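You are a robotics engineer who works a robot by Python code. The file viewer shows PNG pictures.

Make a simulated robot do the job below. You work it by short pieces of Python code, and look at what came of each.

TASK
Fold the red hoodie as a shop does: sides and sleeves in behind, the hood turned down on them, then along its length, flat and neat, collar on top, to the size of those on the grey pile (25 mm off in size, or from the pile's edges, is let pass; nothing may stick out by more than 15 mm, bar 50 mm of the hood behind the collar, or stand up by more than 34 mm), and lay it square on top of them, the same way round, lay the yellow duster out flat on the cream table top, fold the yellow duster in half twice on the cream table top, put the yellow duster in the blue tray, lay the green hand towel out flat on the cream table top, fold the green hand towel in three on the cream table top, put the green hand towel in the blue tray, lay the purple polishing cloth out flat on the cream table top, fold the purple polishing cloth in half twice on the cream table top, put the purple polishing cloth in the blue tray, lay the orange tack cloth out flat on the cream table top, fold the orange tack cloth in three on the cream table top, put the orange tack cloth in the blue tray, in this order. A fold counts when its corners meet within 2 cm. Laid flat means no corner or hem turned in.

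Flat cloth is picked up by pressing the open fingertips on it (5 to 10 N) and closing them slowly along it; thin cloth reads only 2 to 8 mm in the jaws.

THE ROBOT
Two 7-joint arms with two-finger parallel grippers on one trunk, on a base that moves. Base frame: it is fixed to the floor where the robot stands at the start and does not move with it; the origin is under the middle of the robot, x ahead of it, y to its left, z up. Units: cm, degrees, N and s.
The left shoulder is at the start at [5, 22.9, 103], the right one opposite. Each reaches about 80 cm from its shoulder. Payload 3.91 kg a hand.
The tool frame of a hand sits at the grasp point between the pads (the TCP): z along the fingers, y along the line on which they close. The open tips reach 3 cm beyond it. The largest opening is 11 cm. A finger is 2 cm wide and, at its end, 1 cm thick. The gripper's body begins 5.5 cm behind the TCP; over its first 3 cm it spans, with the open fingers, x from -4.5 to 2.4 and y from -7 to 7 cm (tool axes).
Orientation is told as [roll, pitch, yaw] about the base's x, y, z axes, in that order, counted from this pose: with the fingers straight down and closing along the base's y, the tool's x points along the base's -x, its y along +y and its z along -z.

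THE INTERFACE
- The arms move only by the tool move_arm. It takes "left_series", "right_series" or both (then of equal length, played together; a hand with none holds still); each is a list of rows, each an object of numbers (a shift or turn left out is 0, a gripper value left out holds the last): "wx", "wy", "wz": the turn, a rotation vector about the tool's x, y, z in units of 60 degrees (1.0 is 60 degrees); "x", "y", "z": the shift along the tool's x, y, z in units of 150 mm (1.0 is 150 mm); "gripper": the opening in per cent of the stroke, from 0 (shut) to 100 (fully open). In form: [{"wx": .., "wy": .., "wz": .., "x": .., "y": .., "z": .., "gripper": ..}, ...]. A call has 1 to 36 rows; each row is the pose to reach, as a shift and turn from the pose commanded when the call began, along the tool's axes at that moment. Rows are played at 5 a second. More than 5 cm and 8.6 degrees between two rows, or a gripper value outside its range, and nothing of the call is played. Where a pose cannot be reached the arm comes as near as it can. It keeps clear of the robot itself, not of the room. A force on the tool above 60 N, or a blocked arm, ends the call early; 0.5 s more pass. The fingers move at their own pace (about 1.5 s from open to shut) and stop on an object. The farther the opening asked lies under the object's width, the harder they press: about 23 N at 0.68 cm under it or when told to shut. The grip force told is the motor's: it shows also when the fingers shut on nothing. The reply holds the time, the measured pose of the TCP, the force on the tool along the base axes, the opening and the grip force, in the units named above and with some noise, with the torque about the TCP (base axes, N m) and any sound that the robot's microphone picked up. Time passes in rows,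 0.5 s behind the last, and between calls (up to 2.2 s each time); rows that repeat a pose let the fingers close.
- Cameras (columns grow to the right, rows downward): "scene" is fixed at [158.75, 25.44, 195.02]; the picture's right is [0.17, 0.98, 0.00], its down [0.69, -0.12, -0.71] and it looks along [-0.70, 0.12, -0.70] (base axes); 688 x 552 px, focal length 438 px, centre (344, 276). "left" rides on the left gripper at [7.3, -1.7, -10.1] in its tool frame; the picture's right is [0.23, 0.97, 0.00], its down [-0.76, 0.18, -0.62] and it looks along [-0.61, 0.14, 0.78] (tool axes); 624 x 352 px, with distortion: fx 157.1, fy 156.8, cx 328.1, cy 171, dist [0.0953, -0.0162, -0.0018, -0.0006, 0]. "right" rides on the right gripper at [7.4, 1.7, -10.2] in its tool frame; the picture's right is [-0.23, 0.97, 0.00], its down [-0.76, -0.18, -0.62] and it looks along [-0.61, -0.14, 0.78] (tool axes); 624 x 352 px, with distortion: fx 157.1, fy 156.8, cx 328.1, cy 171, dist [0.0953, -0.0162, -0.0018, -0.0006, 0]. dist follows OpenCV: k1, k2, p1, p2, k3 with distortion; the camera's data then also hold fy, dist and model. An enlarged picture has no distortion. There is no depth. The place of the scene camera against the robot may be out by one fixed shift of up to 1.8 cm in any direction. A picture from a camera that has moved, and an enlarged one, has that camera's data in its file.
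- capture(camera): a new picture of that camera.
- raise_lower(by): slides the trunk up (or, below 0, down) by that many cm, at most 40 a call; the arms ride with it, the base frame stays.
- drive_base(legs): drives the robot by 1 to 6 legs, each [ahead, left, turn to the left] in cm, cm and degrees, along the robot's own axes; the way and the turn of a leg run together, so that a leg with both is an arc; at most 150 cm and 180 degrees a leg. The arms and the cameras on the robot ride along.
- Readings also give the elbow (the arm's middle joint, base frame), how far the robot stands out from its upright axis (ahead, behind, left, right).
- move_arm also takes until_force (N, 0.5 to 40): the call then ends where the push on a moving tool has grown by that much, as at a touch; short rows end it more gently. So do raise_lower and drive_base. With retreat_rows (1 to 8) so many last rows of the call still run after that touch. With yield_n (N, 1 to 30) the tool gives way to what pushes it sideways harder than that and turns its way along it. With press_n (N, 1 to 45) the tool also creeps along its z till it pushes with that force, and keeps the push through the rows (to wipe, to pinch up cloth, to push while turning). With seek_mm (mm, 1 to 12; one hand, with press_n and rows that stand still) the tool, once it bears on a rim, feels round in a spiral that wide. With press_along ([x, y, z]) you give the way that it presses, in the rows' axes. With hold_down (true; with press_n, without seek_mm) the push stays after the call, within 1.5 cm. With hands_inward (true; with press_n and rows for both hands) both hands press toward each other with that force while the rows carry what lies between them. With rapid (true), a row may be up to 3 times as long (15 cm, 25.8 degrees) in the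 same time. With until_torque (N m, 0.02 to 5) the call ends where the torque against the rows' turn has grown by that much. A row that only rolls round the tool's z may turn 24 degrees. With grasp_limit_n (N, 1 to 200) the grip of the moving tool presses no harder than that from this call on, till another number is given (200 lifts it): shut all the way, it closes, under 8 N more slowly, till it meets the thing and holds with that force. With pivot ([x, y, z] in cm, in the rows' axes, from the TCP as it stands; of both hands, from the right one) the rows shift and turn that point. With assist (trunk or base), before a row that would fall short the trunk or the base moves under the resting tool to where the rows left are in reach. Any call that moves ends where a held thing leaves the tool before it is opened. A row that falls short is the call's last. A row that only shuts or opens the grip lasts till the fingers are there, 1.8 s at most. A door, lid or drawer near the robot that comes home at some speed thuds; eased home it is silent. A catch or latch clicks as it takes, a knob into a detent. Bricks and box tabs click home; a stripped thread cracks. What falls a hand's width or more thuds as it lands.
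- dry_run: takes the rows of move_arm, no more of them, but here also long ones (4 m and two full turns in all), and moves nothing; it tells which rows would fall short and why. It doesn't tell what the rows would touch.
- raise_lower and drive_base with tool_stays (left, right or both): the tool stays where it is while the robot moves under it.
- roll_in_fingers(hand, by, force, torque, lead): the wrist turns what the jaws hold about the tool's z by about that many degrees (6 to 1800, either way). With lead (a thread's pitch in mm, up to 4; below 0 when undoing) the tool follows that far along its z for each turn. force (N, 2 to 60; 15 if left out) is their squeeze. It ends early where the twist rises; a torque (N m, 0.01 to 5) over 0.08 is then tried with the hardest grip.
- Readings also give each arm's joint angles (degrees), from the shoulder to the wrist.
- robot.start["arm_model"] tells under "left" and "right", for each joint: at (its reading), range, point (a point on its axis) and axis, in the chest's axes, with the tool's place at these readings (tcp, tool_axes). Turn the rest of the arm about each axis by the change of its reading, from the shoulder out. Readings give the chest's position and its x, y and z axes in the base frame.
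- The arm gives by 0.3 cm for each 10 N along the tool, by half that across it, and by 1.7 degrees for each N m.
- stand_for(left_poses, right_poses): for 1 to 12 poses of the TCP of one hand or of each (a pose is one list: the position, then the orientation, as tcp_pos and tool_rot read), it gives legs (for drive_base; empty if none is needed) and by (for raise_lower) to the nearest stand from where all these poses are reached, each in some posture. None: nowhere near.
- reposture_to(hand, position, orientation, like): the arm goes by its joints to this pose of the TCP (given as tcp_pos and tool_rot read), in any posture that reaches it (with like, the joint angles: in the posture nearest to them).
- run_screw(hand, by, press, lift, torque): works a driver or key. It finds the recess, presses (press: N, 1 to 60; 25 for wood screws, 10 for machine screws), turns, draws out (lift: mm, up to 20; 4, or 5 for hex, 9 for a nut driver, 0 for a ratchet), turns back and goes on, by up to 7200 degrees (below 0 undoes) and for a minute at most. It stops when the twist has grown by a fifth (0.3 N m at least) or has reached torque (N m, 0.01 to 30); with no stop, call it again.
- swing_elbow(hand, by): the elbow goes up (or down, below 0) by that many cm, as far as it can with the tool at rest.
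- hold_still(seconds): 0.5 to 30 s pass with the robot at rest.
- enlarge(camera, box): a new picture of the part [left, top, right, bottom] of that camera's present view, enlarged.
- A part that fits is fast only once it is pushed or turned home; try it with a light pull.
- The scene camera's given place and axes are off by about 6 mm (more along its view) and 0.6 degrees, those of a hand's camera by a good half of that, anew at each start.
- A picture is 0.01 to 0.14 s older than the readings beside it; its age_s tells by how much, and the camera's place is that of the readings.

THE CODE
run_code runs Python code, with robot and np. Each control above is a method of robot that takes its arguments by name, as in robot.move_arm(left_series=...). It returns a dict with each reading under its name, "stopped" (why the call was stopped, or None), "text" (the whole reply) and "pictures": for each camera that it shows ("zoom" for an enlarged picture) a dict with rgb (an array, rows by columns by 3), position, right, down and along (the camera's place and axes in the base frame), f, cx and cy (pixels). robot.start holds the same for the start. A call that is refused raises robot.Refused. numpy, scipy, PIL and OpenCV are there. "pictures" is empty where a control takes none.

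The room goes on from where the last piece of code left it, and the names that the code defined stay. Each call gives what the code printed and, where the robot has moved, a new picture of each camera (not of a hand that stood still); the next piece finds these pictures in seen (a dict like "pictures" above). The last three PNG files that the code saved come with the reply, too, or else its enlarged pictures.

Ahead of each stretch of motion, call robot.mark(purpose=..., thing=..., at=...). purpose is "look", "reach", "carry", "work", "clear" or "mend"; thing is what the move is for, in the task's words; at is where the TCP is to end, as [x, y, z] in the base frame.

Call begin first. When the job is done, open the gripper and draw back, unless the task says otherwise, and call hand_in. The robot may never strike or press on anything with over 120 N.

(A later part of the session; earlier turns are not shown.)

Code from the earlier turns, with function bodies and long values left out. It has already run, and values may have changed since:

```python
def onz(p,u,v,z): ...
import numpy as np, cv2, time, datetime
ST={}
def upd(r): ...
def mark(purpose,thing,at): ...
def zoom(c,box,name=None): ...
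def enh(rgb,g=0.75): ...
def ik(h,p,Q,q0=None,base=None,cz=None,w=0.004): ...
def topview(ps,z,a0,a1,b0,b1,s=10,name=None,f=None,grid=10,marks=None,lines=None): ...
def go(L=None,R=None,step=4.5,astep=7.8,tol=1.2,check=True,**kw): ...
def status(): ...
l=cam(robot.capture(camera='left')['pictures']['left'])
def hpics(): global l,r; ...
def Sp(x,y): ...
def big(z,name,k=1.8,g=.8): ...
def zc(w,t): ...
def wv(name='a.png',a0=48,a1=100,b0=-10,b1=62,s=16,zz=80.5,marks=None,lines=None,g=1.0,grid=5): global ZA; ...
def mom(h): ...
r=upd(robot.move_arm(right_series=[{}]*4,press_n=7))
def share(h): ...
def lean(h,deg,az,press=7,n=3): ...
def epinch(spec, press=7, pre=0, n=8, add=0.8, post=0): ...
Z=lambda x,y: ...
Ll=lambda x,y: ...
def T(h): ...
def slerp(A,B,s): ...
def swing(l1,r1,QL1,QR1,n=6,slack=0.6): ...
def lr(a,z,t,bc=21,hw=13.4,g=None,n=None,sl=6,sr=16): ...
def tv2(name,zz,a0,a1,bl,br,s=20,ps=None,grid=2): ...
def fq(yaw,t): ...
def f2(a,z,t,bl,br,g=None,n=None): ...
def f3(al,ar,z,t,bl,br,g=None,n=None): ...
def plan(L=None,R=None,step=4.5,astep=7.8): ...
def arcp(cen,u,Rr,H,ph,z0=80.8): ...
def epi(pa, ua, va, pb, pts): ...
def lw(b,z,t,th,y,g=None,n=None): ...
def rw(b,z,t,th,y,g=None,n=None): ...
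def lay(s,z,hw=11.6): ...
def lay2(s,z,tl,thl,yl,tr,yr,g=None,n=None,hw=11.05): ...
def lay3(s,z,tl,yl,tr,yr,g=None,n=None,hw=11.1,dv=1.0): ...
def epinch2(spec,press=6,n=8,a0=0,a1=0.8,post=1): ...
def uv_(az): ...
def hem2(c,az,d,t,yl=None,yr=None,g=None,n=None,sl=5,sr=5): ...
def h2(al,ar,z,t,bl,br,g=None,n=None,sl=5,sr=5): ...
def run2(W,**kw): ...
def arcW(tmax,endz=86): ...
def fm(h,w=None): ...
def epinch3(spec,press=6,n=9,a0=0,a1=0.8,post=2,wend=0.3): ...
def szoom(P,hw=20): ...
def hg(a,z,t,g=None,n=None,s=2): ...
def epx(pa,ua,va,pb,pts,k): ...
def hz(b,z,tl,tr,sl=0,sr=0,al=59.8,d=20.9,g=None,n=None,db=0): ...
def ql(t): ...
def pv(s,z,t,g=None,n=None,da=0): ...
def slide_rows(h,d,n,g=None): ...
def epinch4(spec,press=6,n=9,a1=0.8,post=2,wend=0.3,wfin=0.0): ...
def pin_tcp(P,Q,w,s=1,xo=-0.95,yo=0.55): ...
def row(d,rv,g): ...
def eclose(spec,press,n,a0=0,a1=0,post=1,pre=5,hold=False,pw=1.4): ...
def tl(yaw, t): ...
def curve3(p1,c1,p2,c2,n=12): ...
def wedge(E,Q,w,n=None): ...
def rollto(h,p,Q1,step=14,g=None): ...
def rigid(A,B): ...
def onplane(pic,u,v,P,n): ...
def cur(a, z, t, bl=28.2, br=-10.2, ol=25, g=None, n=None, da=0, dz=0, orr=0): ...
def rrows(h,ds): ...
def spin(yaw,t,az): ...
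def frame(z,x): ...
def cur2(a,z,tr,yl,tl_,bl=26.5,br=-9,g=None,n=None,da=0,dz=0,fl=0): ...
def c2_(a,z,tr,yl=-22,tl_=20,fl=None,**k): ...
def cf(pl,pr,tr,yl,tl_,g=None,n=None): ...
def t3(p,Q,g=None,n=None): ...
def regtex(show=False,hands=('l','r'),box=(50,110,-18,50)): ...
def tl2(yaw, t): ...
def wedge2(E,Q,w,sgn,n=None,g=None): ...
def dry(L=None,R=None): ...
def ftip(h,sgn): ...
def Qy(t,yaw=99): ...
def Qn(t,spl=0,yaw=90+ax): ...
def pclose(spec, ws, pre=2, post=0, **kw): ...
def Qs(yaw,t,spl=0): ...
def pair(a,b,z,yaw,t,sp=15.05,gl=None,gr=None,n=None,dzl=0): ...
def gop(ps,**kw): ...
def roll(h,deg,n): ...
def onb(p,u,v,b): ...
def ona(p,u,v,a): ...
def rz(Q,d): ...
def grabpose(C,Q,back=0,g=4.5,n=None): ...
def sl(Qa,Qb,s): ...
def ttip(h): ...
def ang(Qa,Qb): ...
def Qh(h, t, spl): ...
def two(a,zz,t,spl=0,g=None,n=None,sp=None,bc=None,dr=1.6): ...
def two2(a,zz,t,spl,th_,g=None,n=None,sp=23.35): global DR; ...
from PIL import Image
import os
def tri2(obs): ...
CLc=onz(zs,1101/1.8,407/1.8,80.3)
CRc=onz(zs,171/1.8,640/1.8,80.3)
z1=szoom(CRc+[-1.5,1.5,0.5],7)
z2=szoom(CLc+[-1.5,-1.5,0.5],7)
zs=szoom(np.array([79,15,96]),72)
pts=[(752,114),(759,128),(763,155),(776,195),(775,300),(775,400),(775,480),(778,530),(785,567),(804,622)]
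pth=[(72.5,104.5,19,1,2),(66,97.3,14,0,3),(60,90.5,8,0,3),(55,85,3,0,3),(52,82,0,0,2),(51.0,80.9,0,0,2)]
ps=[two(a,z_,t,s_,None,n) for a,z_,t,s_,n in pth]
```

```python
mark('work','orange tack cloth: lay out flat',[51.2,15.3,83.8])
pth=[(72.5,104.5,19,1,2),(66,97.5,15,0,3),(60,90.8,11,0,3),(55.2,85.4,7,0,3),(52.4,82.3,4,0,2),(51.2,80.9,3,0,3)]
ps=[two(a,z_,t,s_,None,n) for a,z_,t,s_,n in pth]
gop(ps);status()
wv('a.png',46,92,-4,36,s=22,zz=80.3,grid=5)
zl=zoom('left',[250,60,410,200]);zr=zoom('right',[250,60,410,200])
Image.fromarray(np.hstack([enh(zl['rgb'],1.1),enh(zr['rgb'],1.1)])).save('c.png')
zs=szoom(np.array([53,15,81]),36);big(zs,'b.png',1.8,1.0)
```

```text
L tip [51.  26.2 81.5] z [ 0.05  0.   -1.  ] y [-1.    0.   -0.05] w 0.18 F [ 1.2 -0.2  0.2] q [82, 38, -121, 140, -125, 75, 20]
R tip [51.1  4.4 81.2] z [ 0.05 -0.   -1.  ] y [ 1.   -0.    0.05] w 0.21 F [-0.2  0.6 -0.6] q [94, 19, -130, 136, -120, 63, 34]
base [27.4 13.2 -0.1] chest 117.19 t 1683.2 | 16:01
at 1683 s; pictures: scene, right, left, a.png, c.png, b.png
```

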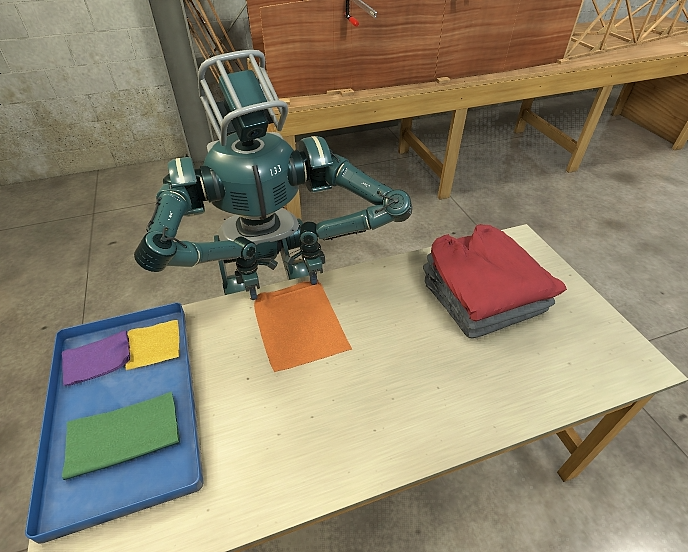

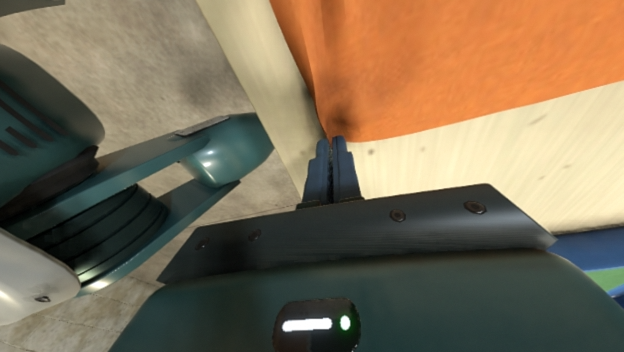

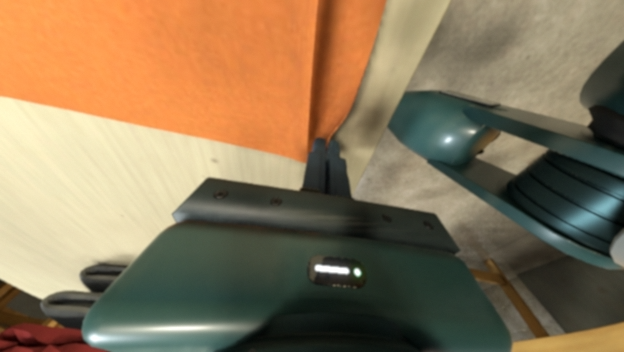

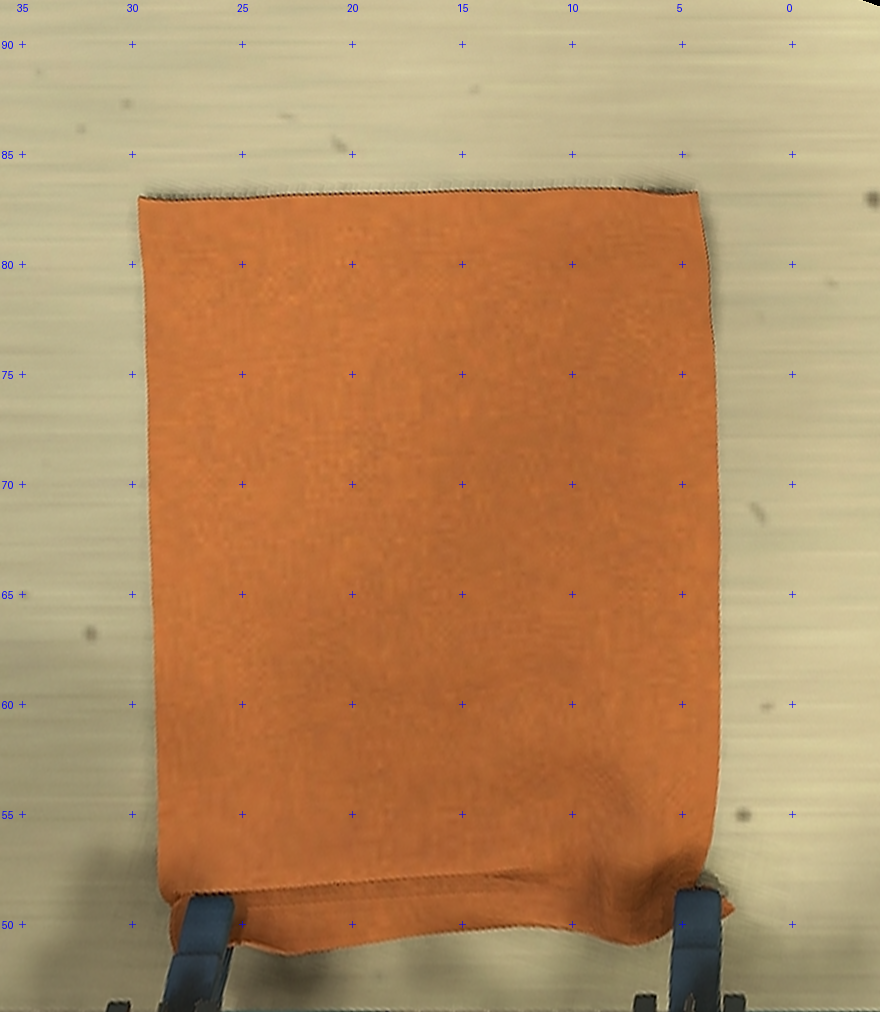

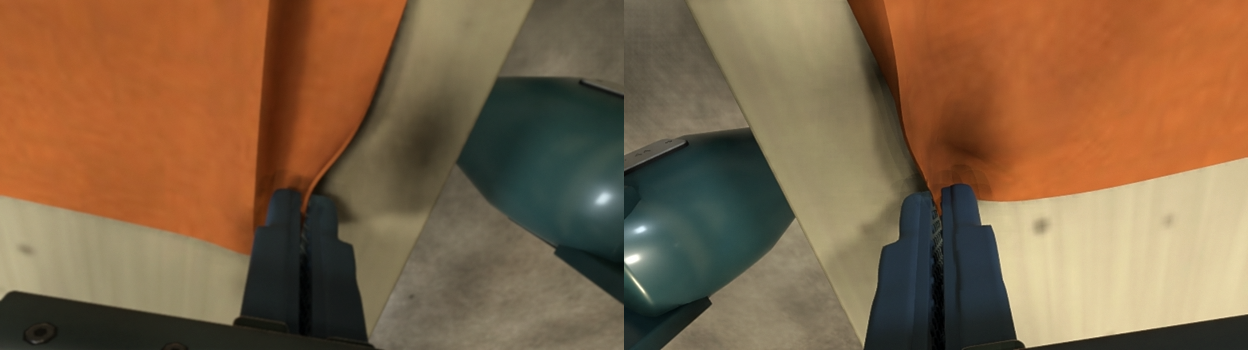

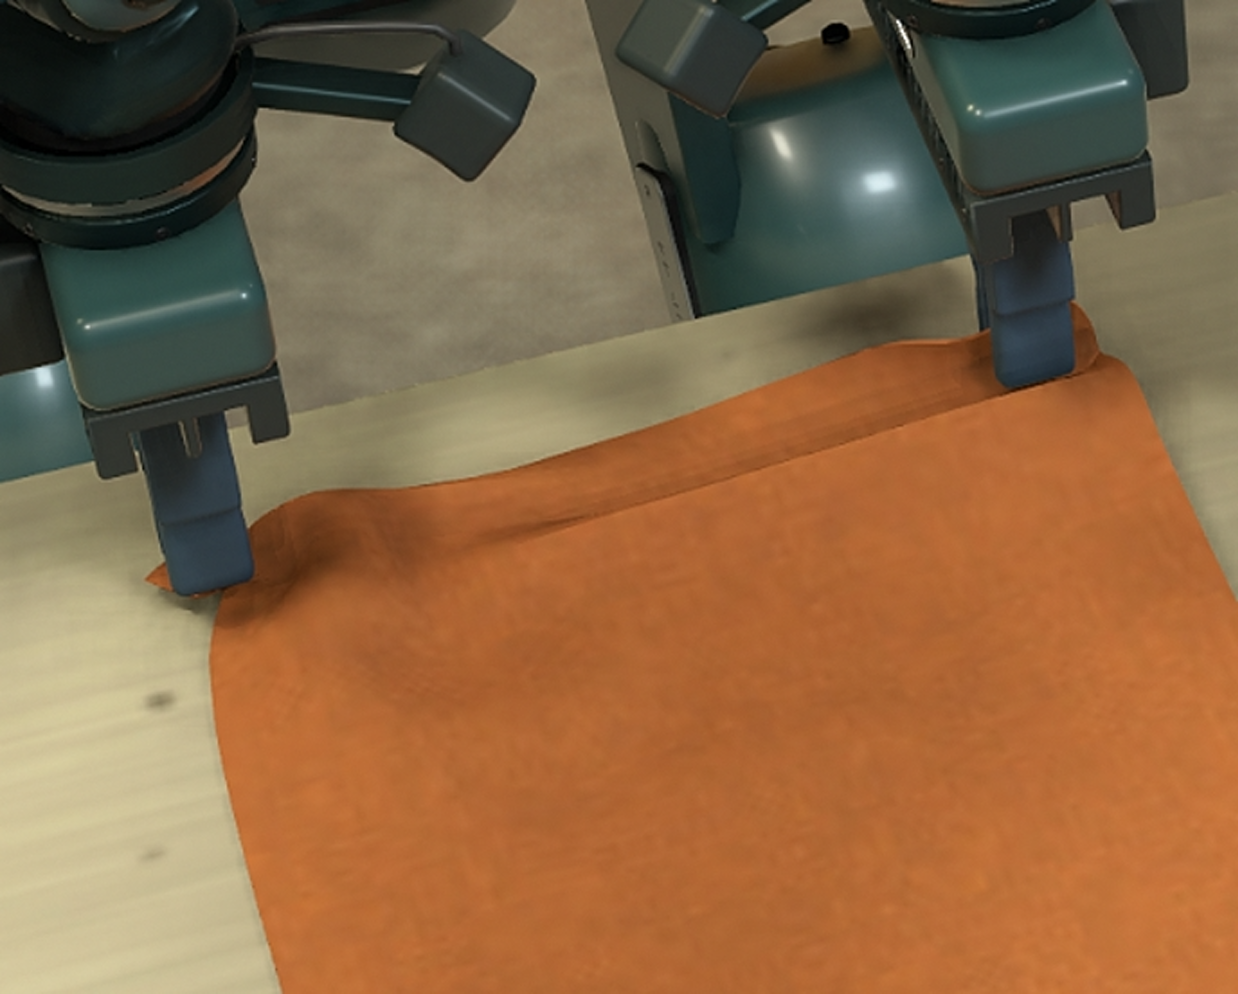

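```python
mark('clear','orange tack cloth',[50,15.3,88])
EL=ftip('left',-1);ER=ftip('right',1);print(EL,ER)
EL[2]=80.75;ER[2]=80.7
QL=Qh('left',0,0);QR=Qh('right',0,0)
go(L=[wedge2(EL,Qh('left',2,0),1.5,1,3),wedge2(EL,QL,3.8,1,4),wedge2(EL+[0.3,0,1.5],QL,4.0,1,2),wedge2(EL+[1.5,0,5],QL,4.0,1,2)],
   R=[wedge2(ER,Qh('right',2,0),1.5,-1,3),wedge2(ER,QR,3.8,-1,4),wedge2(ER+[0.3,0,1.5],QR,4.0,-1,2),wedge2(ER+[1.5,0,5],QR,4.0,-1,2)])
status()
wv('a.png',44,90,-4,36,s=22,zz=80.3,grid=5)
zl=zoom('left',[240,0,420,180]);zr=zoom('right',[240,0,420,180])
Image.fromarray(np.hstack([enh(zl['rgb'],1.1),enh(zr['rgb'],1.1)])).save('c.png')
zs=szoom(np.array([52,15,81]),36);big(zs,'b.png',1.8,1.0)
```

```text
[51.18292975 26.21732355 80.98328838] [51.31975243  4.41445126 80.72385378]
Traceback (most recent call last):
  File "code690", line 5, in <module>
    go(L=[wedge2(EL,Qh('left',2,0),1.5,1,3),wedge2(EL,QL,3.8,1,4),wedge2(EL+[0.3,0,1.5],QL,4.0,1,2),wedge2(EL+[1.5,0,5],QL,4.0,1,2)],
    ~~^^^^^^^^^^^^^^^^^^^^^^^^^^^^^^^^^^^^^^^^^^^^^^^^^^^^^^^^^^^^^^^^^^^^^^^^^^^^^^^^^^^^^^^^^^^^^^^^^^^^^^^^^^^^^^^^^^^^^^^^^^^^^^^
  File "code63", line 11, in go
    if e>0.8: raise Stop(f'{h} row {i} {p.round(1)} err {e:.1f} q {q.round()} (nothing moved)')
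              ^^^^^^^^^^^^^^^^^^^^^^^^^^^^^^^^^^^^^^^^^^^^^^^^^^^^^^^^^^^^^^^^^^^^^^^^^^^^^^^^^
Stop: left row 10 [50.7 26.2 88.8] err 1.3 q [  87.   38. -114.  141. -110.   76.   15.] (nothing moved)
at 1683 s; pictures: none, as the robot has not moved
```

```python
go(L=[wedge2(EL,Qh('left',2,0),1.5,1,3),wedge2(EL,QL,3.8,1,4),wedge2(EL+[0.1,0,0.5],QL,4.0,1,1)],
   R=[wedge2(ER,Qh('right',2,0),1.5,-1,3),wedge2(ER,QR,3.8,-1,4),wedge2(ER+[0.1,0,0.5],QR,4.0,-1,1)],check=False)
upd(robot.raise_lower(by=4.5))
status()
wv('a.png',44,90,-4,36,s=22,zz=80.3,grid=5)
zl=zoom('left',[240,0,420,180]);zr=zoom('right',[240,0,420,180])
Image.fromarray(np.hstack([enh(zl['rgb'],1.1),enh(zr['rgb'],1.1)])).save('c.png')
zs=szoom(np.array([52,15,81]),36);big(zs,'b.png',1.8,1.0)
```

```text
L tip [49.4 26.4 86.1] z [ 0.   -0.01 -1.  ] y [-1. -0.  0.] w 4.01 F [-0.1  0.1 -0.2] q [83, 38, -121, 141, -123, 73, 20]
R tip [49.4  4.4 86.2] z [ 0.  0. -1.] y [1. 0. 0.] w 4.04 F [ 0.3  0.6 -0.4] q [95, 18, -129, 137, -117, 62, 34]
base [27.4 13.2 -0.1] chest 121.54 t 1686.6 | 16:02
at 1687 s; pictures: scene, right, left, a.png, c.png, b.png
```

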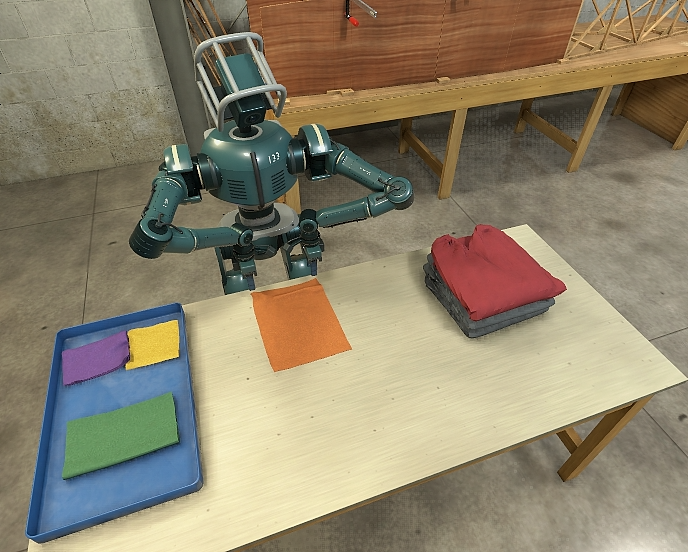

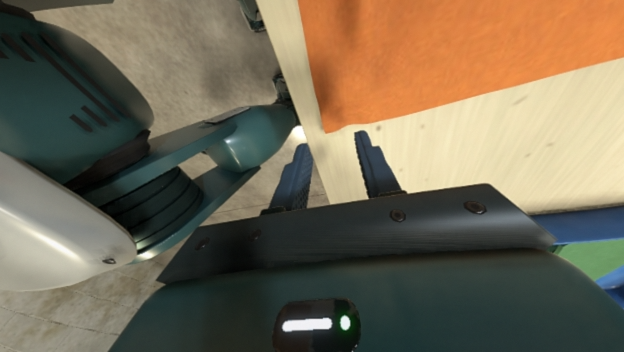

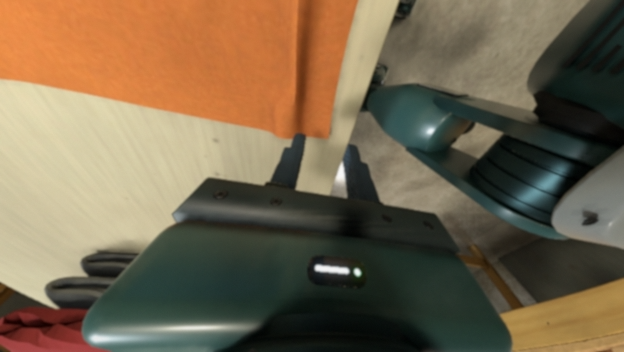

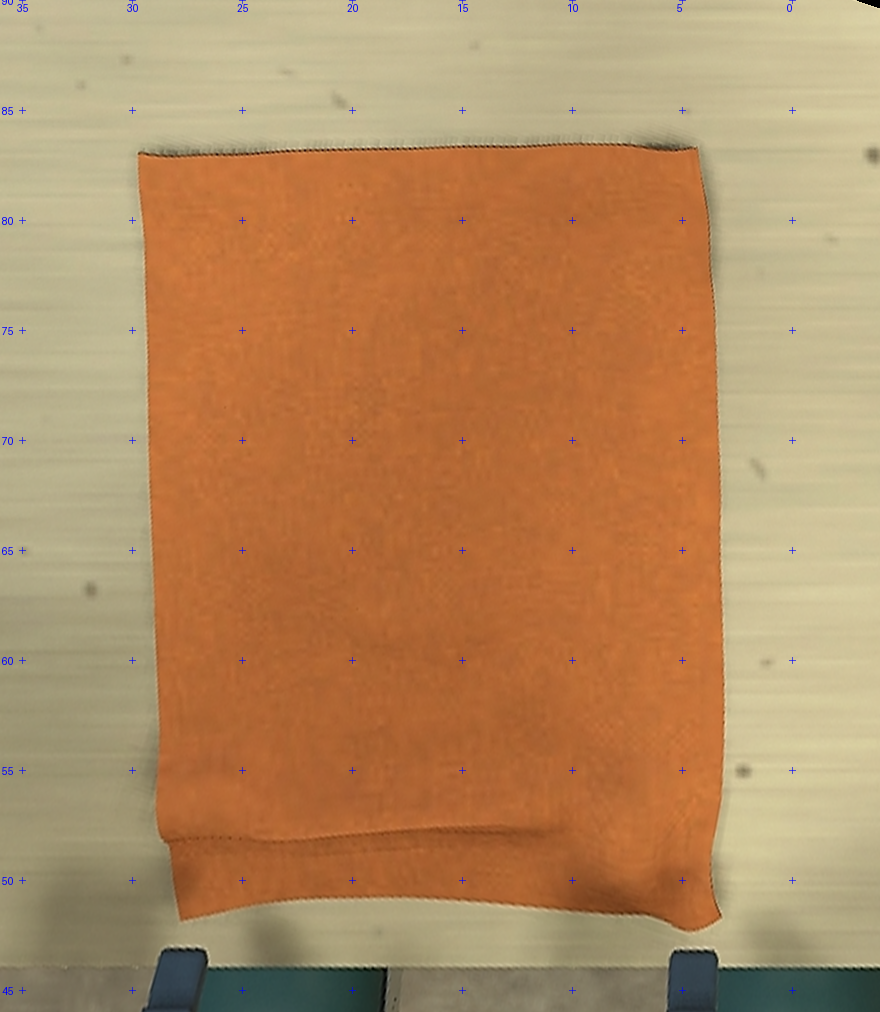

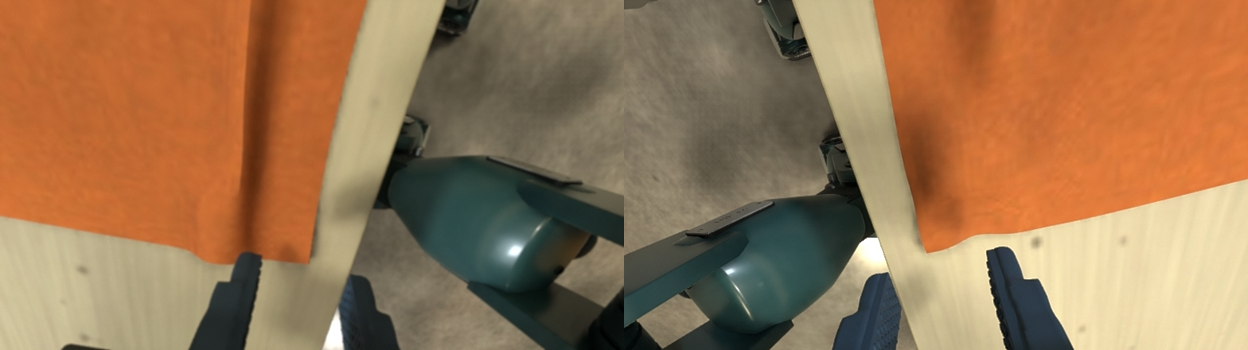

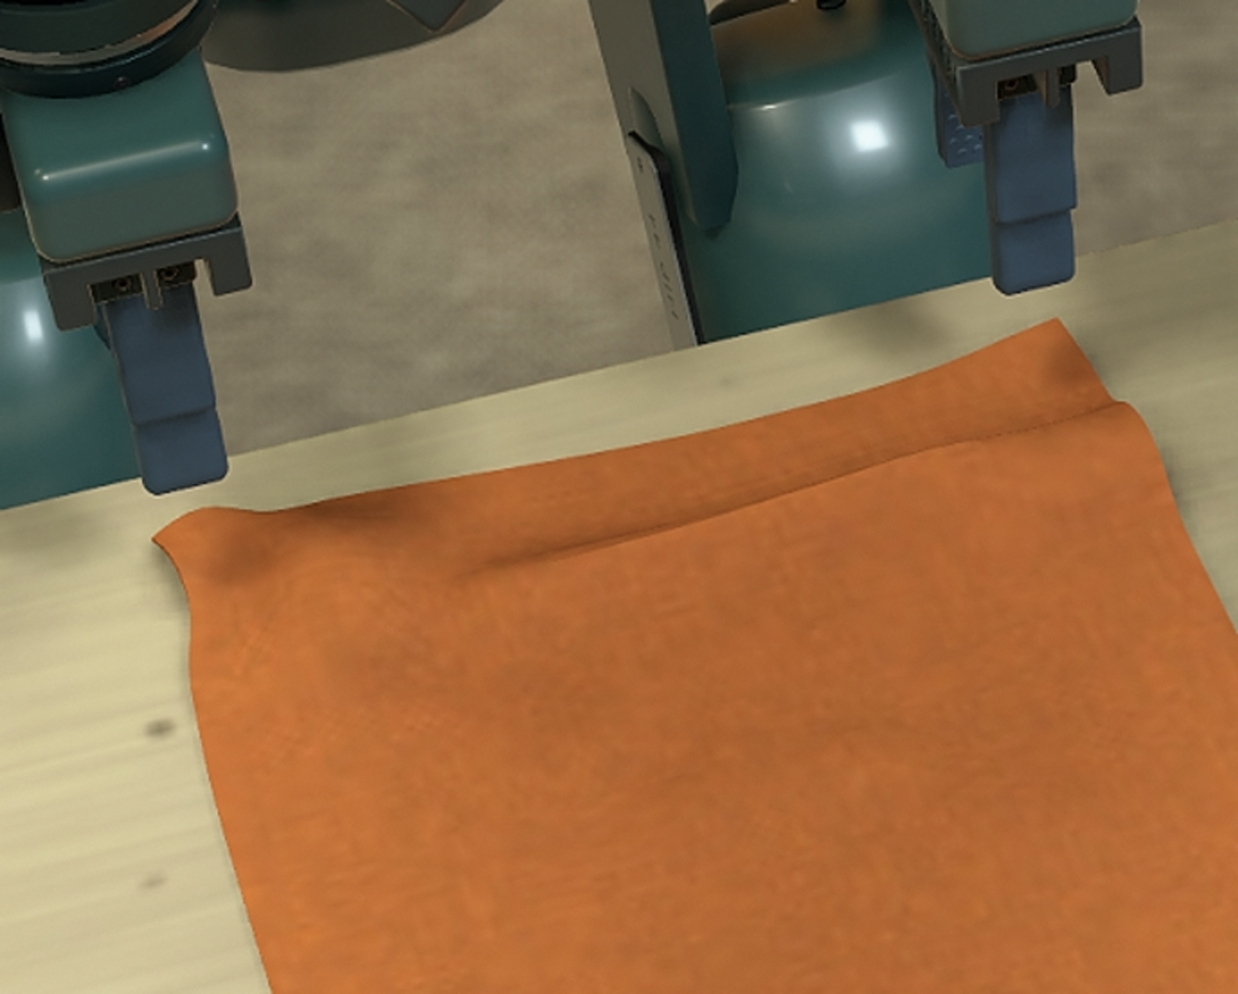

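```python
def near_views(a0=44,a1=58,zz=80.25,bl=(14,32),br=(-1,17),s=36,g=1.0):
    hpics()
    topview([l],zz,a0,a1,bl[0],bl[1],s=s,name='tl.png',f=lambda x:enh(x,g),grid=2)
    topview([r],zz,a0,a1,br[0],br[1],s=s,name='tr.png',f=lambda x:enh(x,g),grid=2)
    Image.fromarray(np.hstack([np.array(Image.open('tl.png').convert('RGB')),np.array(Image.open('tr.png').convert('RGB'))])).save('c.png')
    os.remove('tl.png');os.remove('tr.png')
near_views()
```

```text
at 1687 s; pictures: c.png
```

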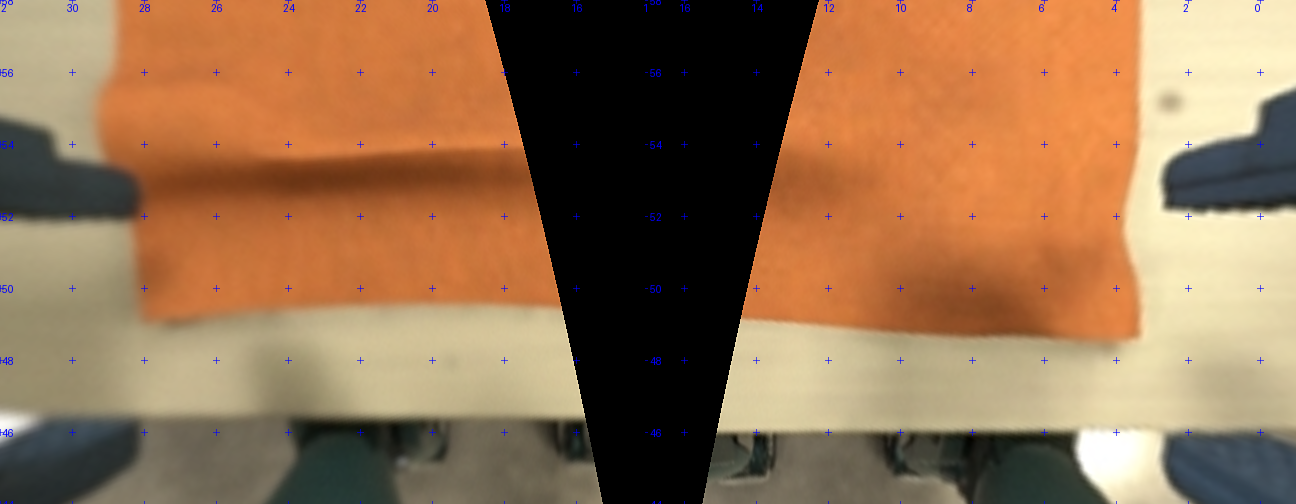

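```python
mark('work','orange tack cloth: smooth the pleat by the near hem',[53,15,83.2])
QL=Qh('left',0,0);QR=Qh('right',0,0)
go(L=[t3([53.5,25.6,82.6],QL,4.8,3),t3([53.6,25.6,80.55],QL,4.8,3)],R=[t3([52.3,4.4,82.6],QR,4.2,3),t3([52.4,4.4,80.5],QR,4.2,3)])
r_=eclose({'left':(4.8,6.4,[1,0,0]),'right':(4.2,5.0,[1,0,0])},6,2,0,0,post=3,pre=4)
print(r_['stopped']);status()
tl_,tr_=ttip('left'),ttip('right')
go(L=[t3([tl_[0],tl_[1],82.5],QL,None,2),t3([51,26.2,85],QL,4.0,3)],R=[t3([tr_[0],tr_[1],82.5],QR,None,2),t3([50.5,4.6,85],QR,4.0,3)])
status();near_views()
wv('a.png',44,90,-4,36,s=22,zz=80.3,grid=5)
zs=szoom(np.array([52,15,81]),36);big(zs,'b.png',1.8,1.0)
```

```text
None
L tip [52.9 25.5 80.7] z [-0.  0. -1.] y [-1. -0.  0.] w 6.37 F [ 0.7 -0.7  5.9] q [77, 35, -122, 128, -125, 68, 14]
R tip [52.   4.5 80.5] z [ 0.    0.01 -1.  ] y [ 1. -0.  0.] w 4.96 F [1.7 0.9 5. ] q [85, 22, -130, 127, -122, 61, 26]
base [27.4 13.2 -0.1] chest 121.58 t 1690.1 | 16:03
L tip [50.8 26.5 85.3] z [ 0.  0. -1.] y [-1.  0. -0.] w 3.98 F [ 0.  -0.5 -0.1] q [82, 38, -120, 138, -122, 73, 17]
R tip [50.5  4.6 85.5] z [-0.   -0.01 -1.  ] y [ 1.  0. -0.] w 4.03 F [0.6 0.2 0.1] q [90, 22, -125, 134, -116, 66, 28]
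base [27.4 13.2 -0.1] chest 121.58 t 1691.7 | 16:03
at 1692 s; pictures: scene, right, left, c.png, a.png, b.png
```

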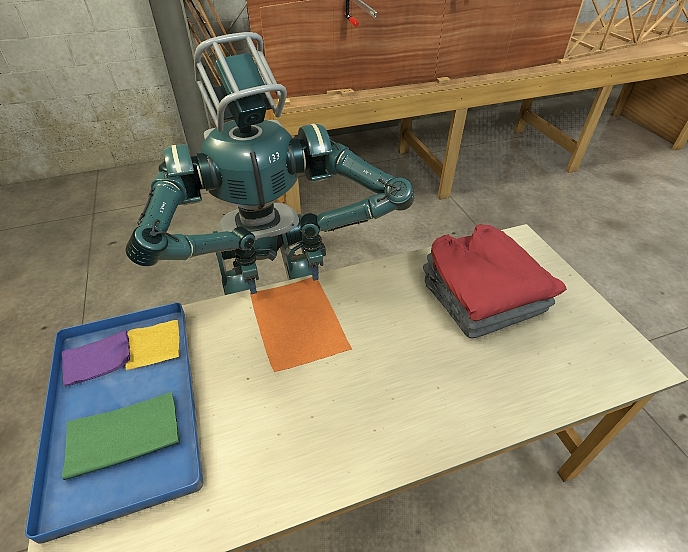

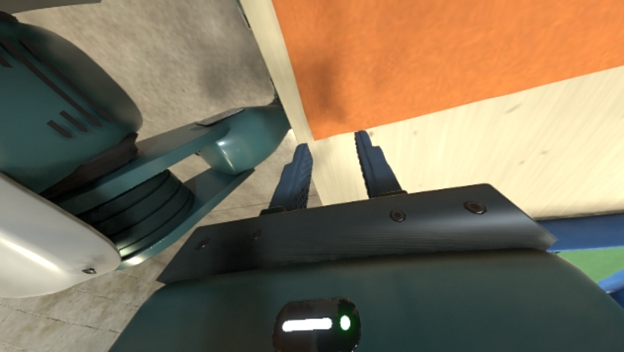

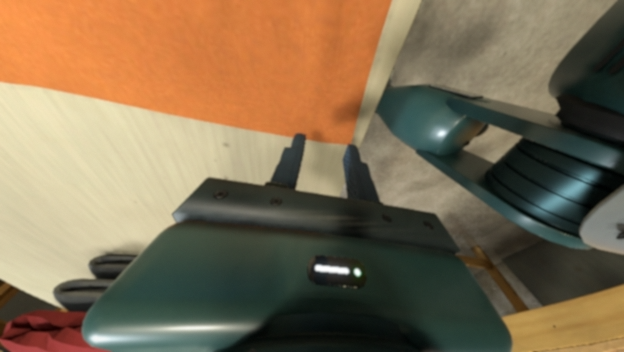

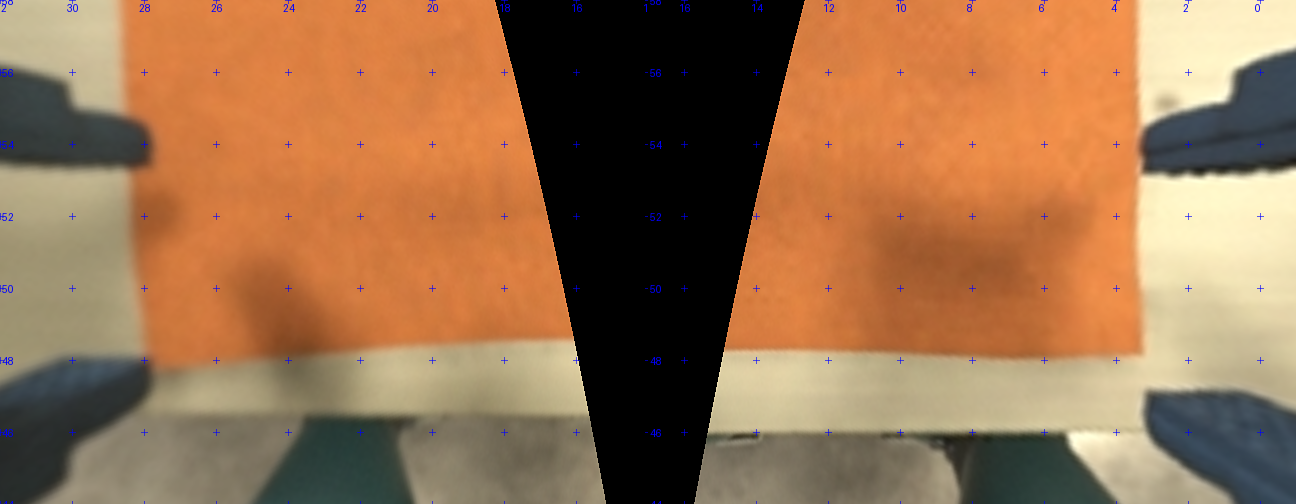

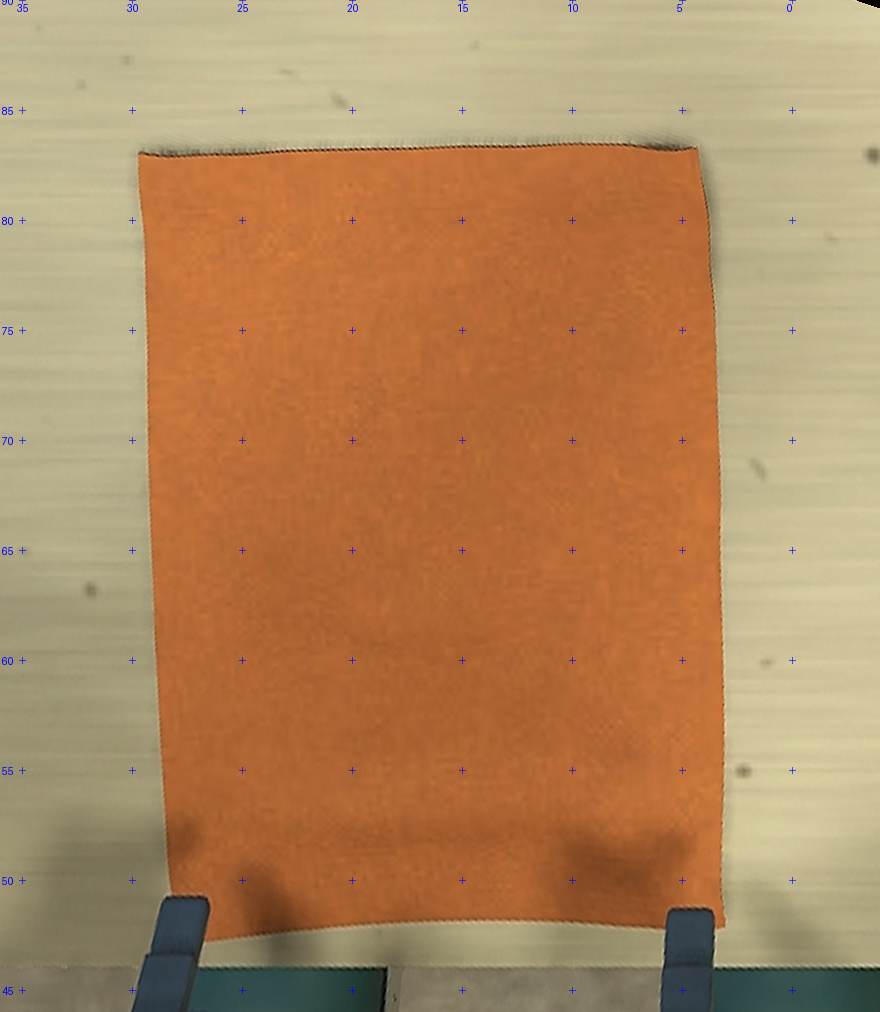

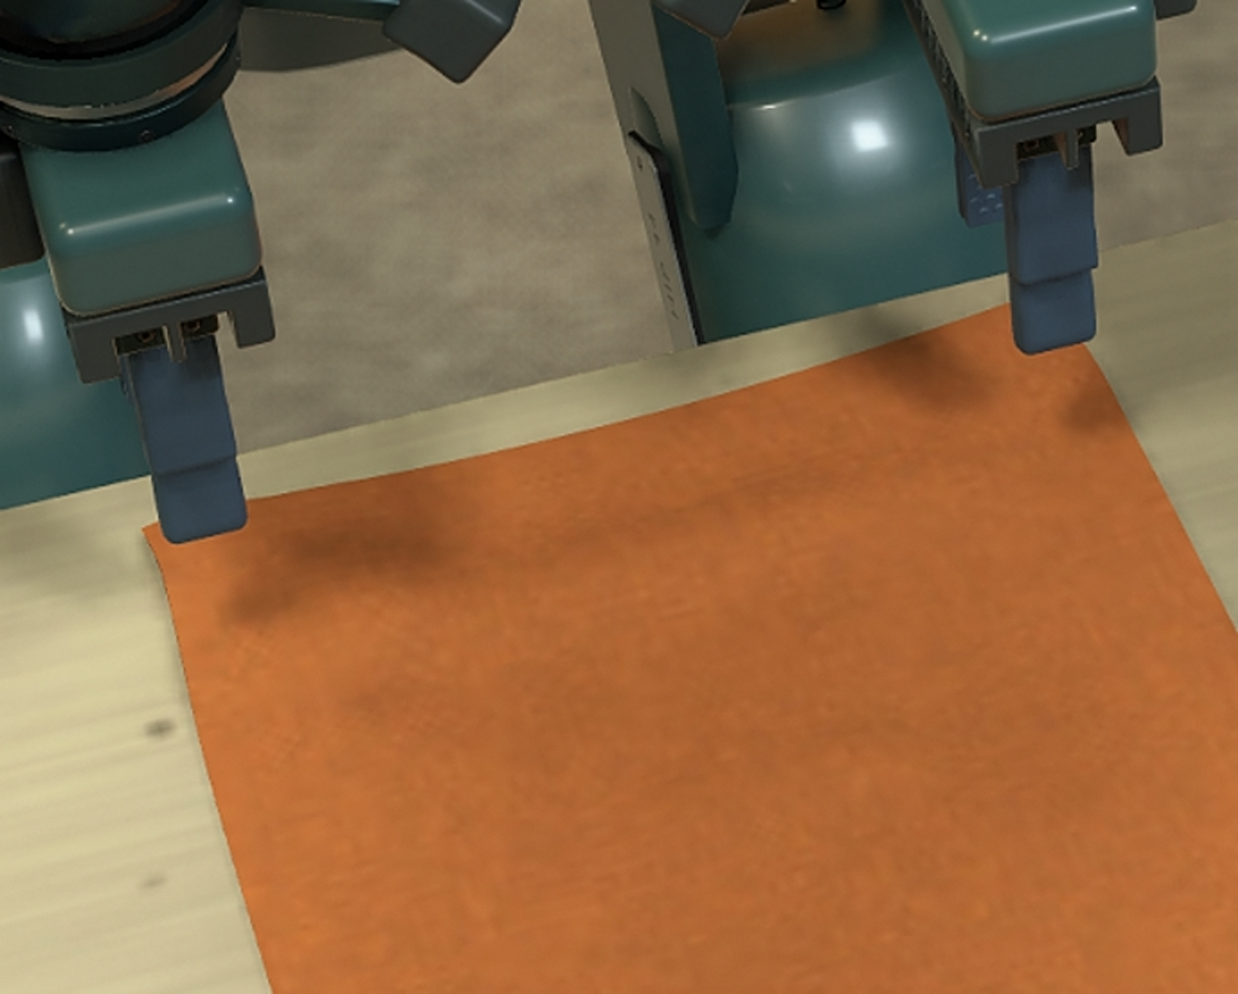

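```python
z1=szoom(np.array([82,28,80.2]),8);z2=szoom(np.array([82,6,80.2]),8)
Image.fromarray(np.hstack([z2['rgb'],z1['rgb']])).save('b.png')
mark('reach','orange tack cloth: near corners',[50.5,15.5,83.2])
QL=Qh('left',0.9,0);QR=Qh('right',0.9,0)
go(L=[t3([48.85,26.4,82],QL,3.4,4),t3([48.85,26.4,80.45],QL,3.4,3)],R=[t3([49.05,4.65,82],QR,3.4,4),t3([49.05,4.65,80.4],QR,3.4,3)])
status()
r_=eclose({'left':(3.4,0,[1,0,0]),'right':(3.4,0,[1,0,0])},7,10,0,0.2,post=2,pre=5)
print(r_['stopped']);status();print(ttip('left'),ttip('right'))
zl=zoom('left',[270,90,390,190]);zr=zoom('right',[270,90,390,190]);zs=szoom(np.array([52,15,81]),36)
Image.fromarray(np.hstack([zl['rgb'],zr['rgb']])).save('a.png');big(zs,'c.png',1.8,1.0)
```

```text
L tip [49.  26.2 80.9] z [ 0.01 -0.   -1.  ] y [-1.    0.   -0.01] w 3.42 F [-0.3  0.6 -0.2] q [74, 36, -125, 135, -133, 71, 21]
R tip [49.1  4.6 80.9] z [ 0.01 -0.   -1.  ] y [ 1.   -0.    0.01] w 3.46 F [ 0.1 -0.1  0.3] q [82, 19, -130, 131, -126, 65, 33]
base [27.4 13.2 -0.1] chest 121.56 t 1693.5 | 16:04
None
L tip [50.3 26.1 80.6] z [ 0.01 -0.01 -1.  ] y [-1.    0.   -0.01] w 0.26 F [-1.1 -0.5  8. ] q [75, 36, -124, 133, -131, 69, 18]
R tip [50.5  4.7 80.7] z [ 0.02  0.01 -1.  ] y [1.   0.   0.02] w 0.25 F [-1.1  2.6  8.1] q [83, 20, -130, 129, -126, 63, 30]
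base [27.4 13.2 -0.1] chest 121.52 t 1701.8 | 16:05
[50.3319169  26.09086838 80.14020561] [50.54454594  4.71506387 80.17048432]
at 1702 s; pictures: scene, right, left, b.png, a.png, c.png
```

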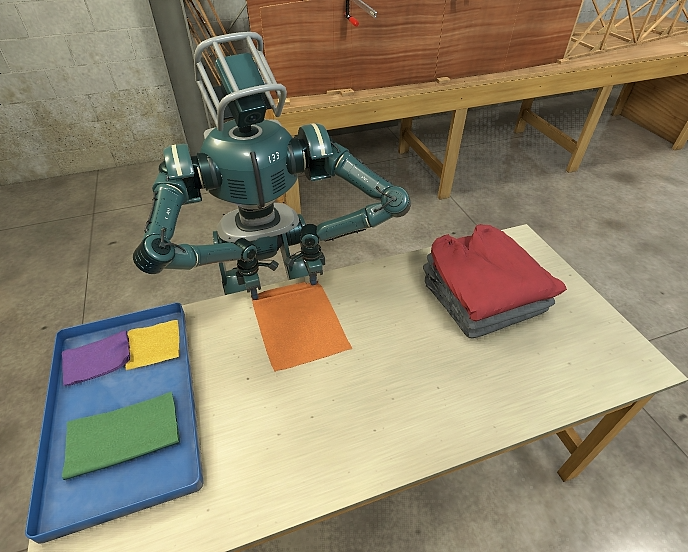

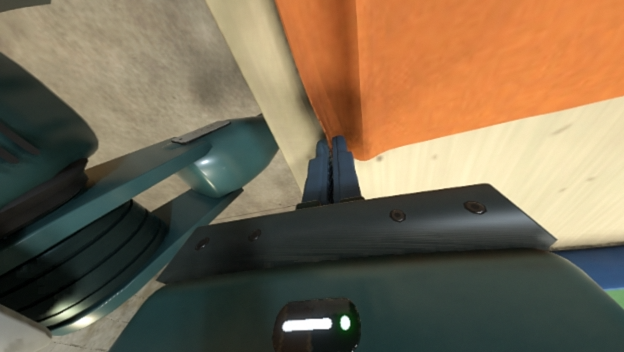

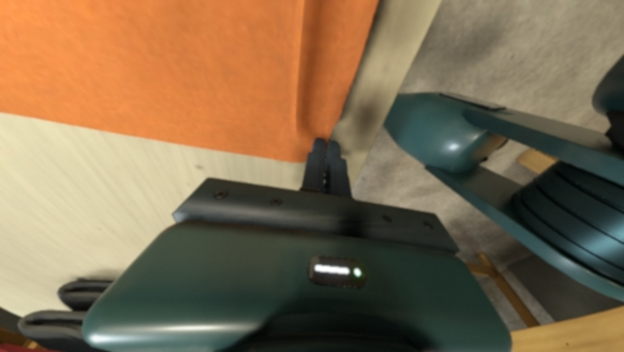

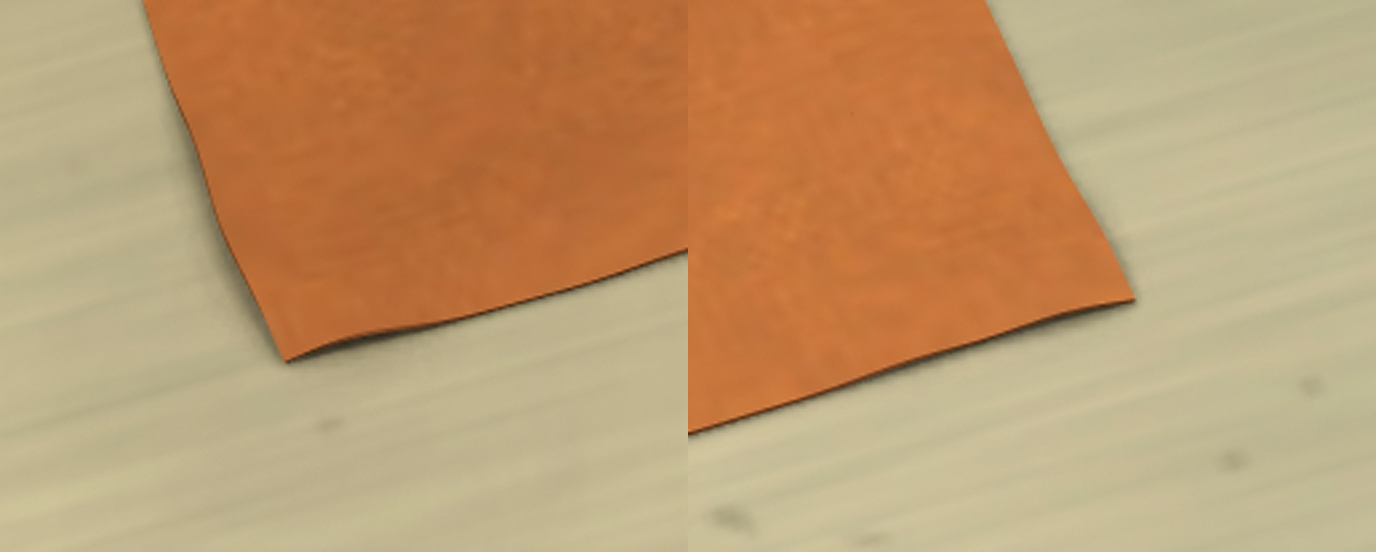

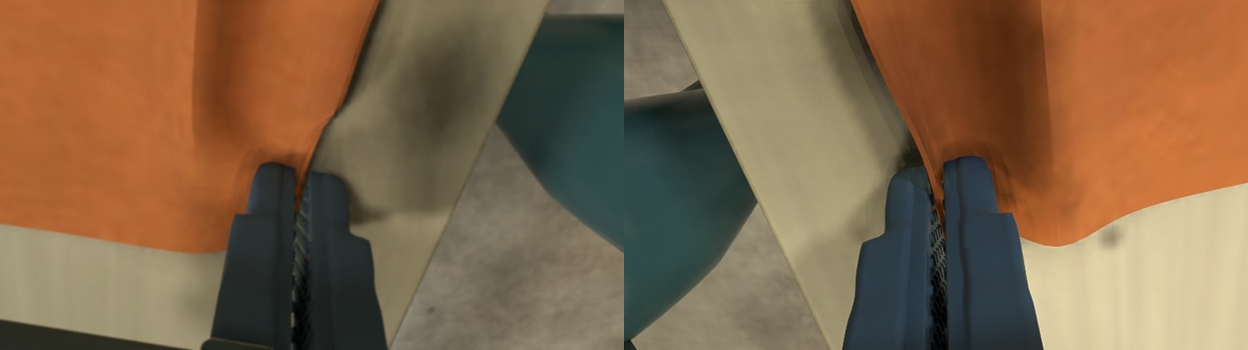

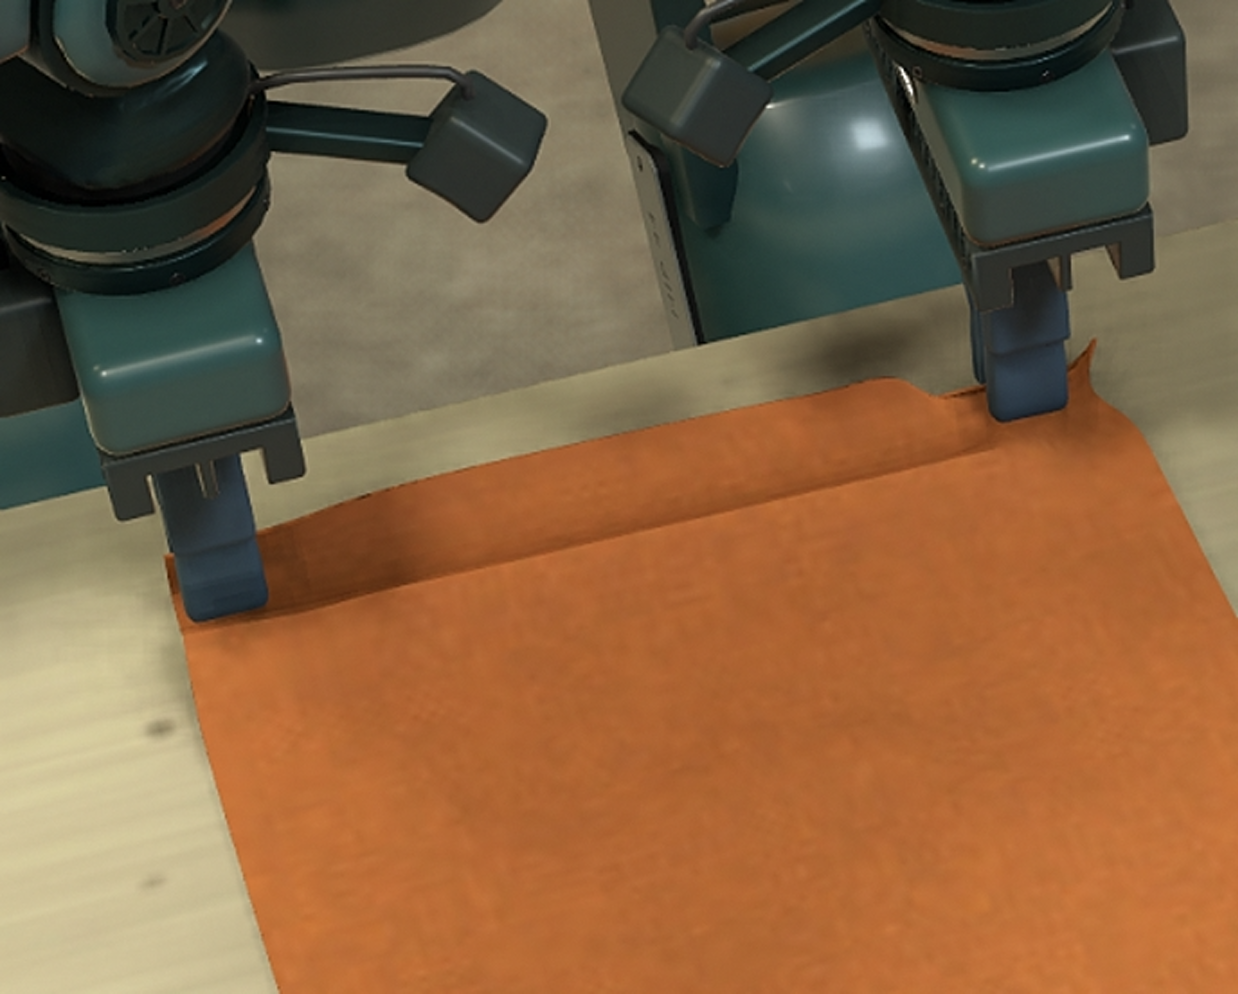

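```python
mark('work','orange tack cloth: fold the near third forward',[69.8,16.4,84])
pth=[(51.6,82.6,-1,2),(55,86.3,-5,3),(59.5,87.8,-10,3),(64,86.6,-14,3),(67.5,84,-17,3),(69.7,81.5,-18,3)]
ps=[]
for a,z_,t,n in pth:
    f=(a-50.4)/19.3
    ps.append(two(a,z_,t,0,None,n,sp=21.4+0.4*f,bc=15.4+1.0*f))
gop(ps);status()
wv('a.png',50,88,-4,36,s=24,zz=80.4,grid=5)
zl=zoom('left',[220,0,440,200]);zr=zoom('right',[220,0,440,200])
Image.fromarray(np.hstack([zl['rgb'],zr['rgb']])).save('c.png')
zs=szoom(np.array([66,16,81]),40);big(zs,'b.png',1.8,1.0)
```

```text
L tip [69.9 27.3 81.9] z [-0.3  -0.01 -0.95] y [-0.95 -0.    0.3 ] w 0.24 F [ 0.9 -3.1  0.8] q [79, 28, -110, 81, -81, 74, -39]
R tip [70.   5.4 81.6] z [-0.31  0.   -0.95] y [ 0.95 -0.01 -0.31] w 0.21 F [-1.4  3.3 -0.6] q [82, 16, -116, 75, -74, 71, -35]
base [27.4 13.2 -0.1] chest 121.9 t 1705.7 | 16:05
at 1706 s; pictures: scene, right, left, a.png, c.png, b.png
```

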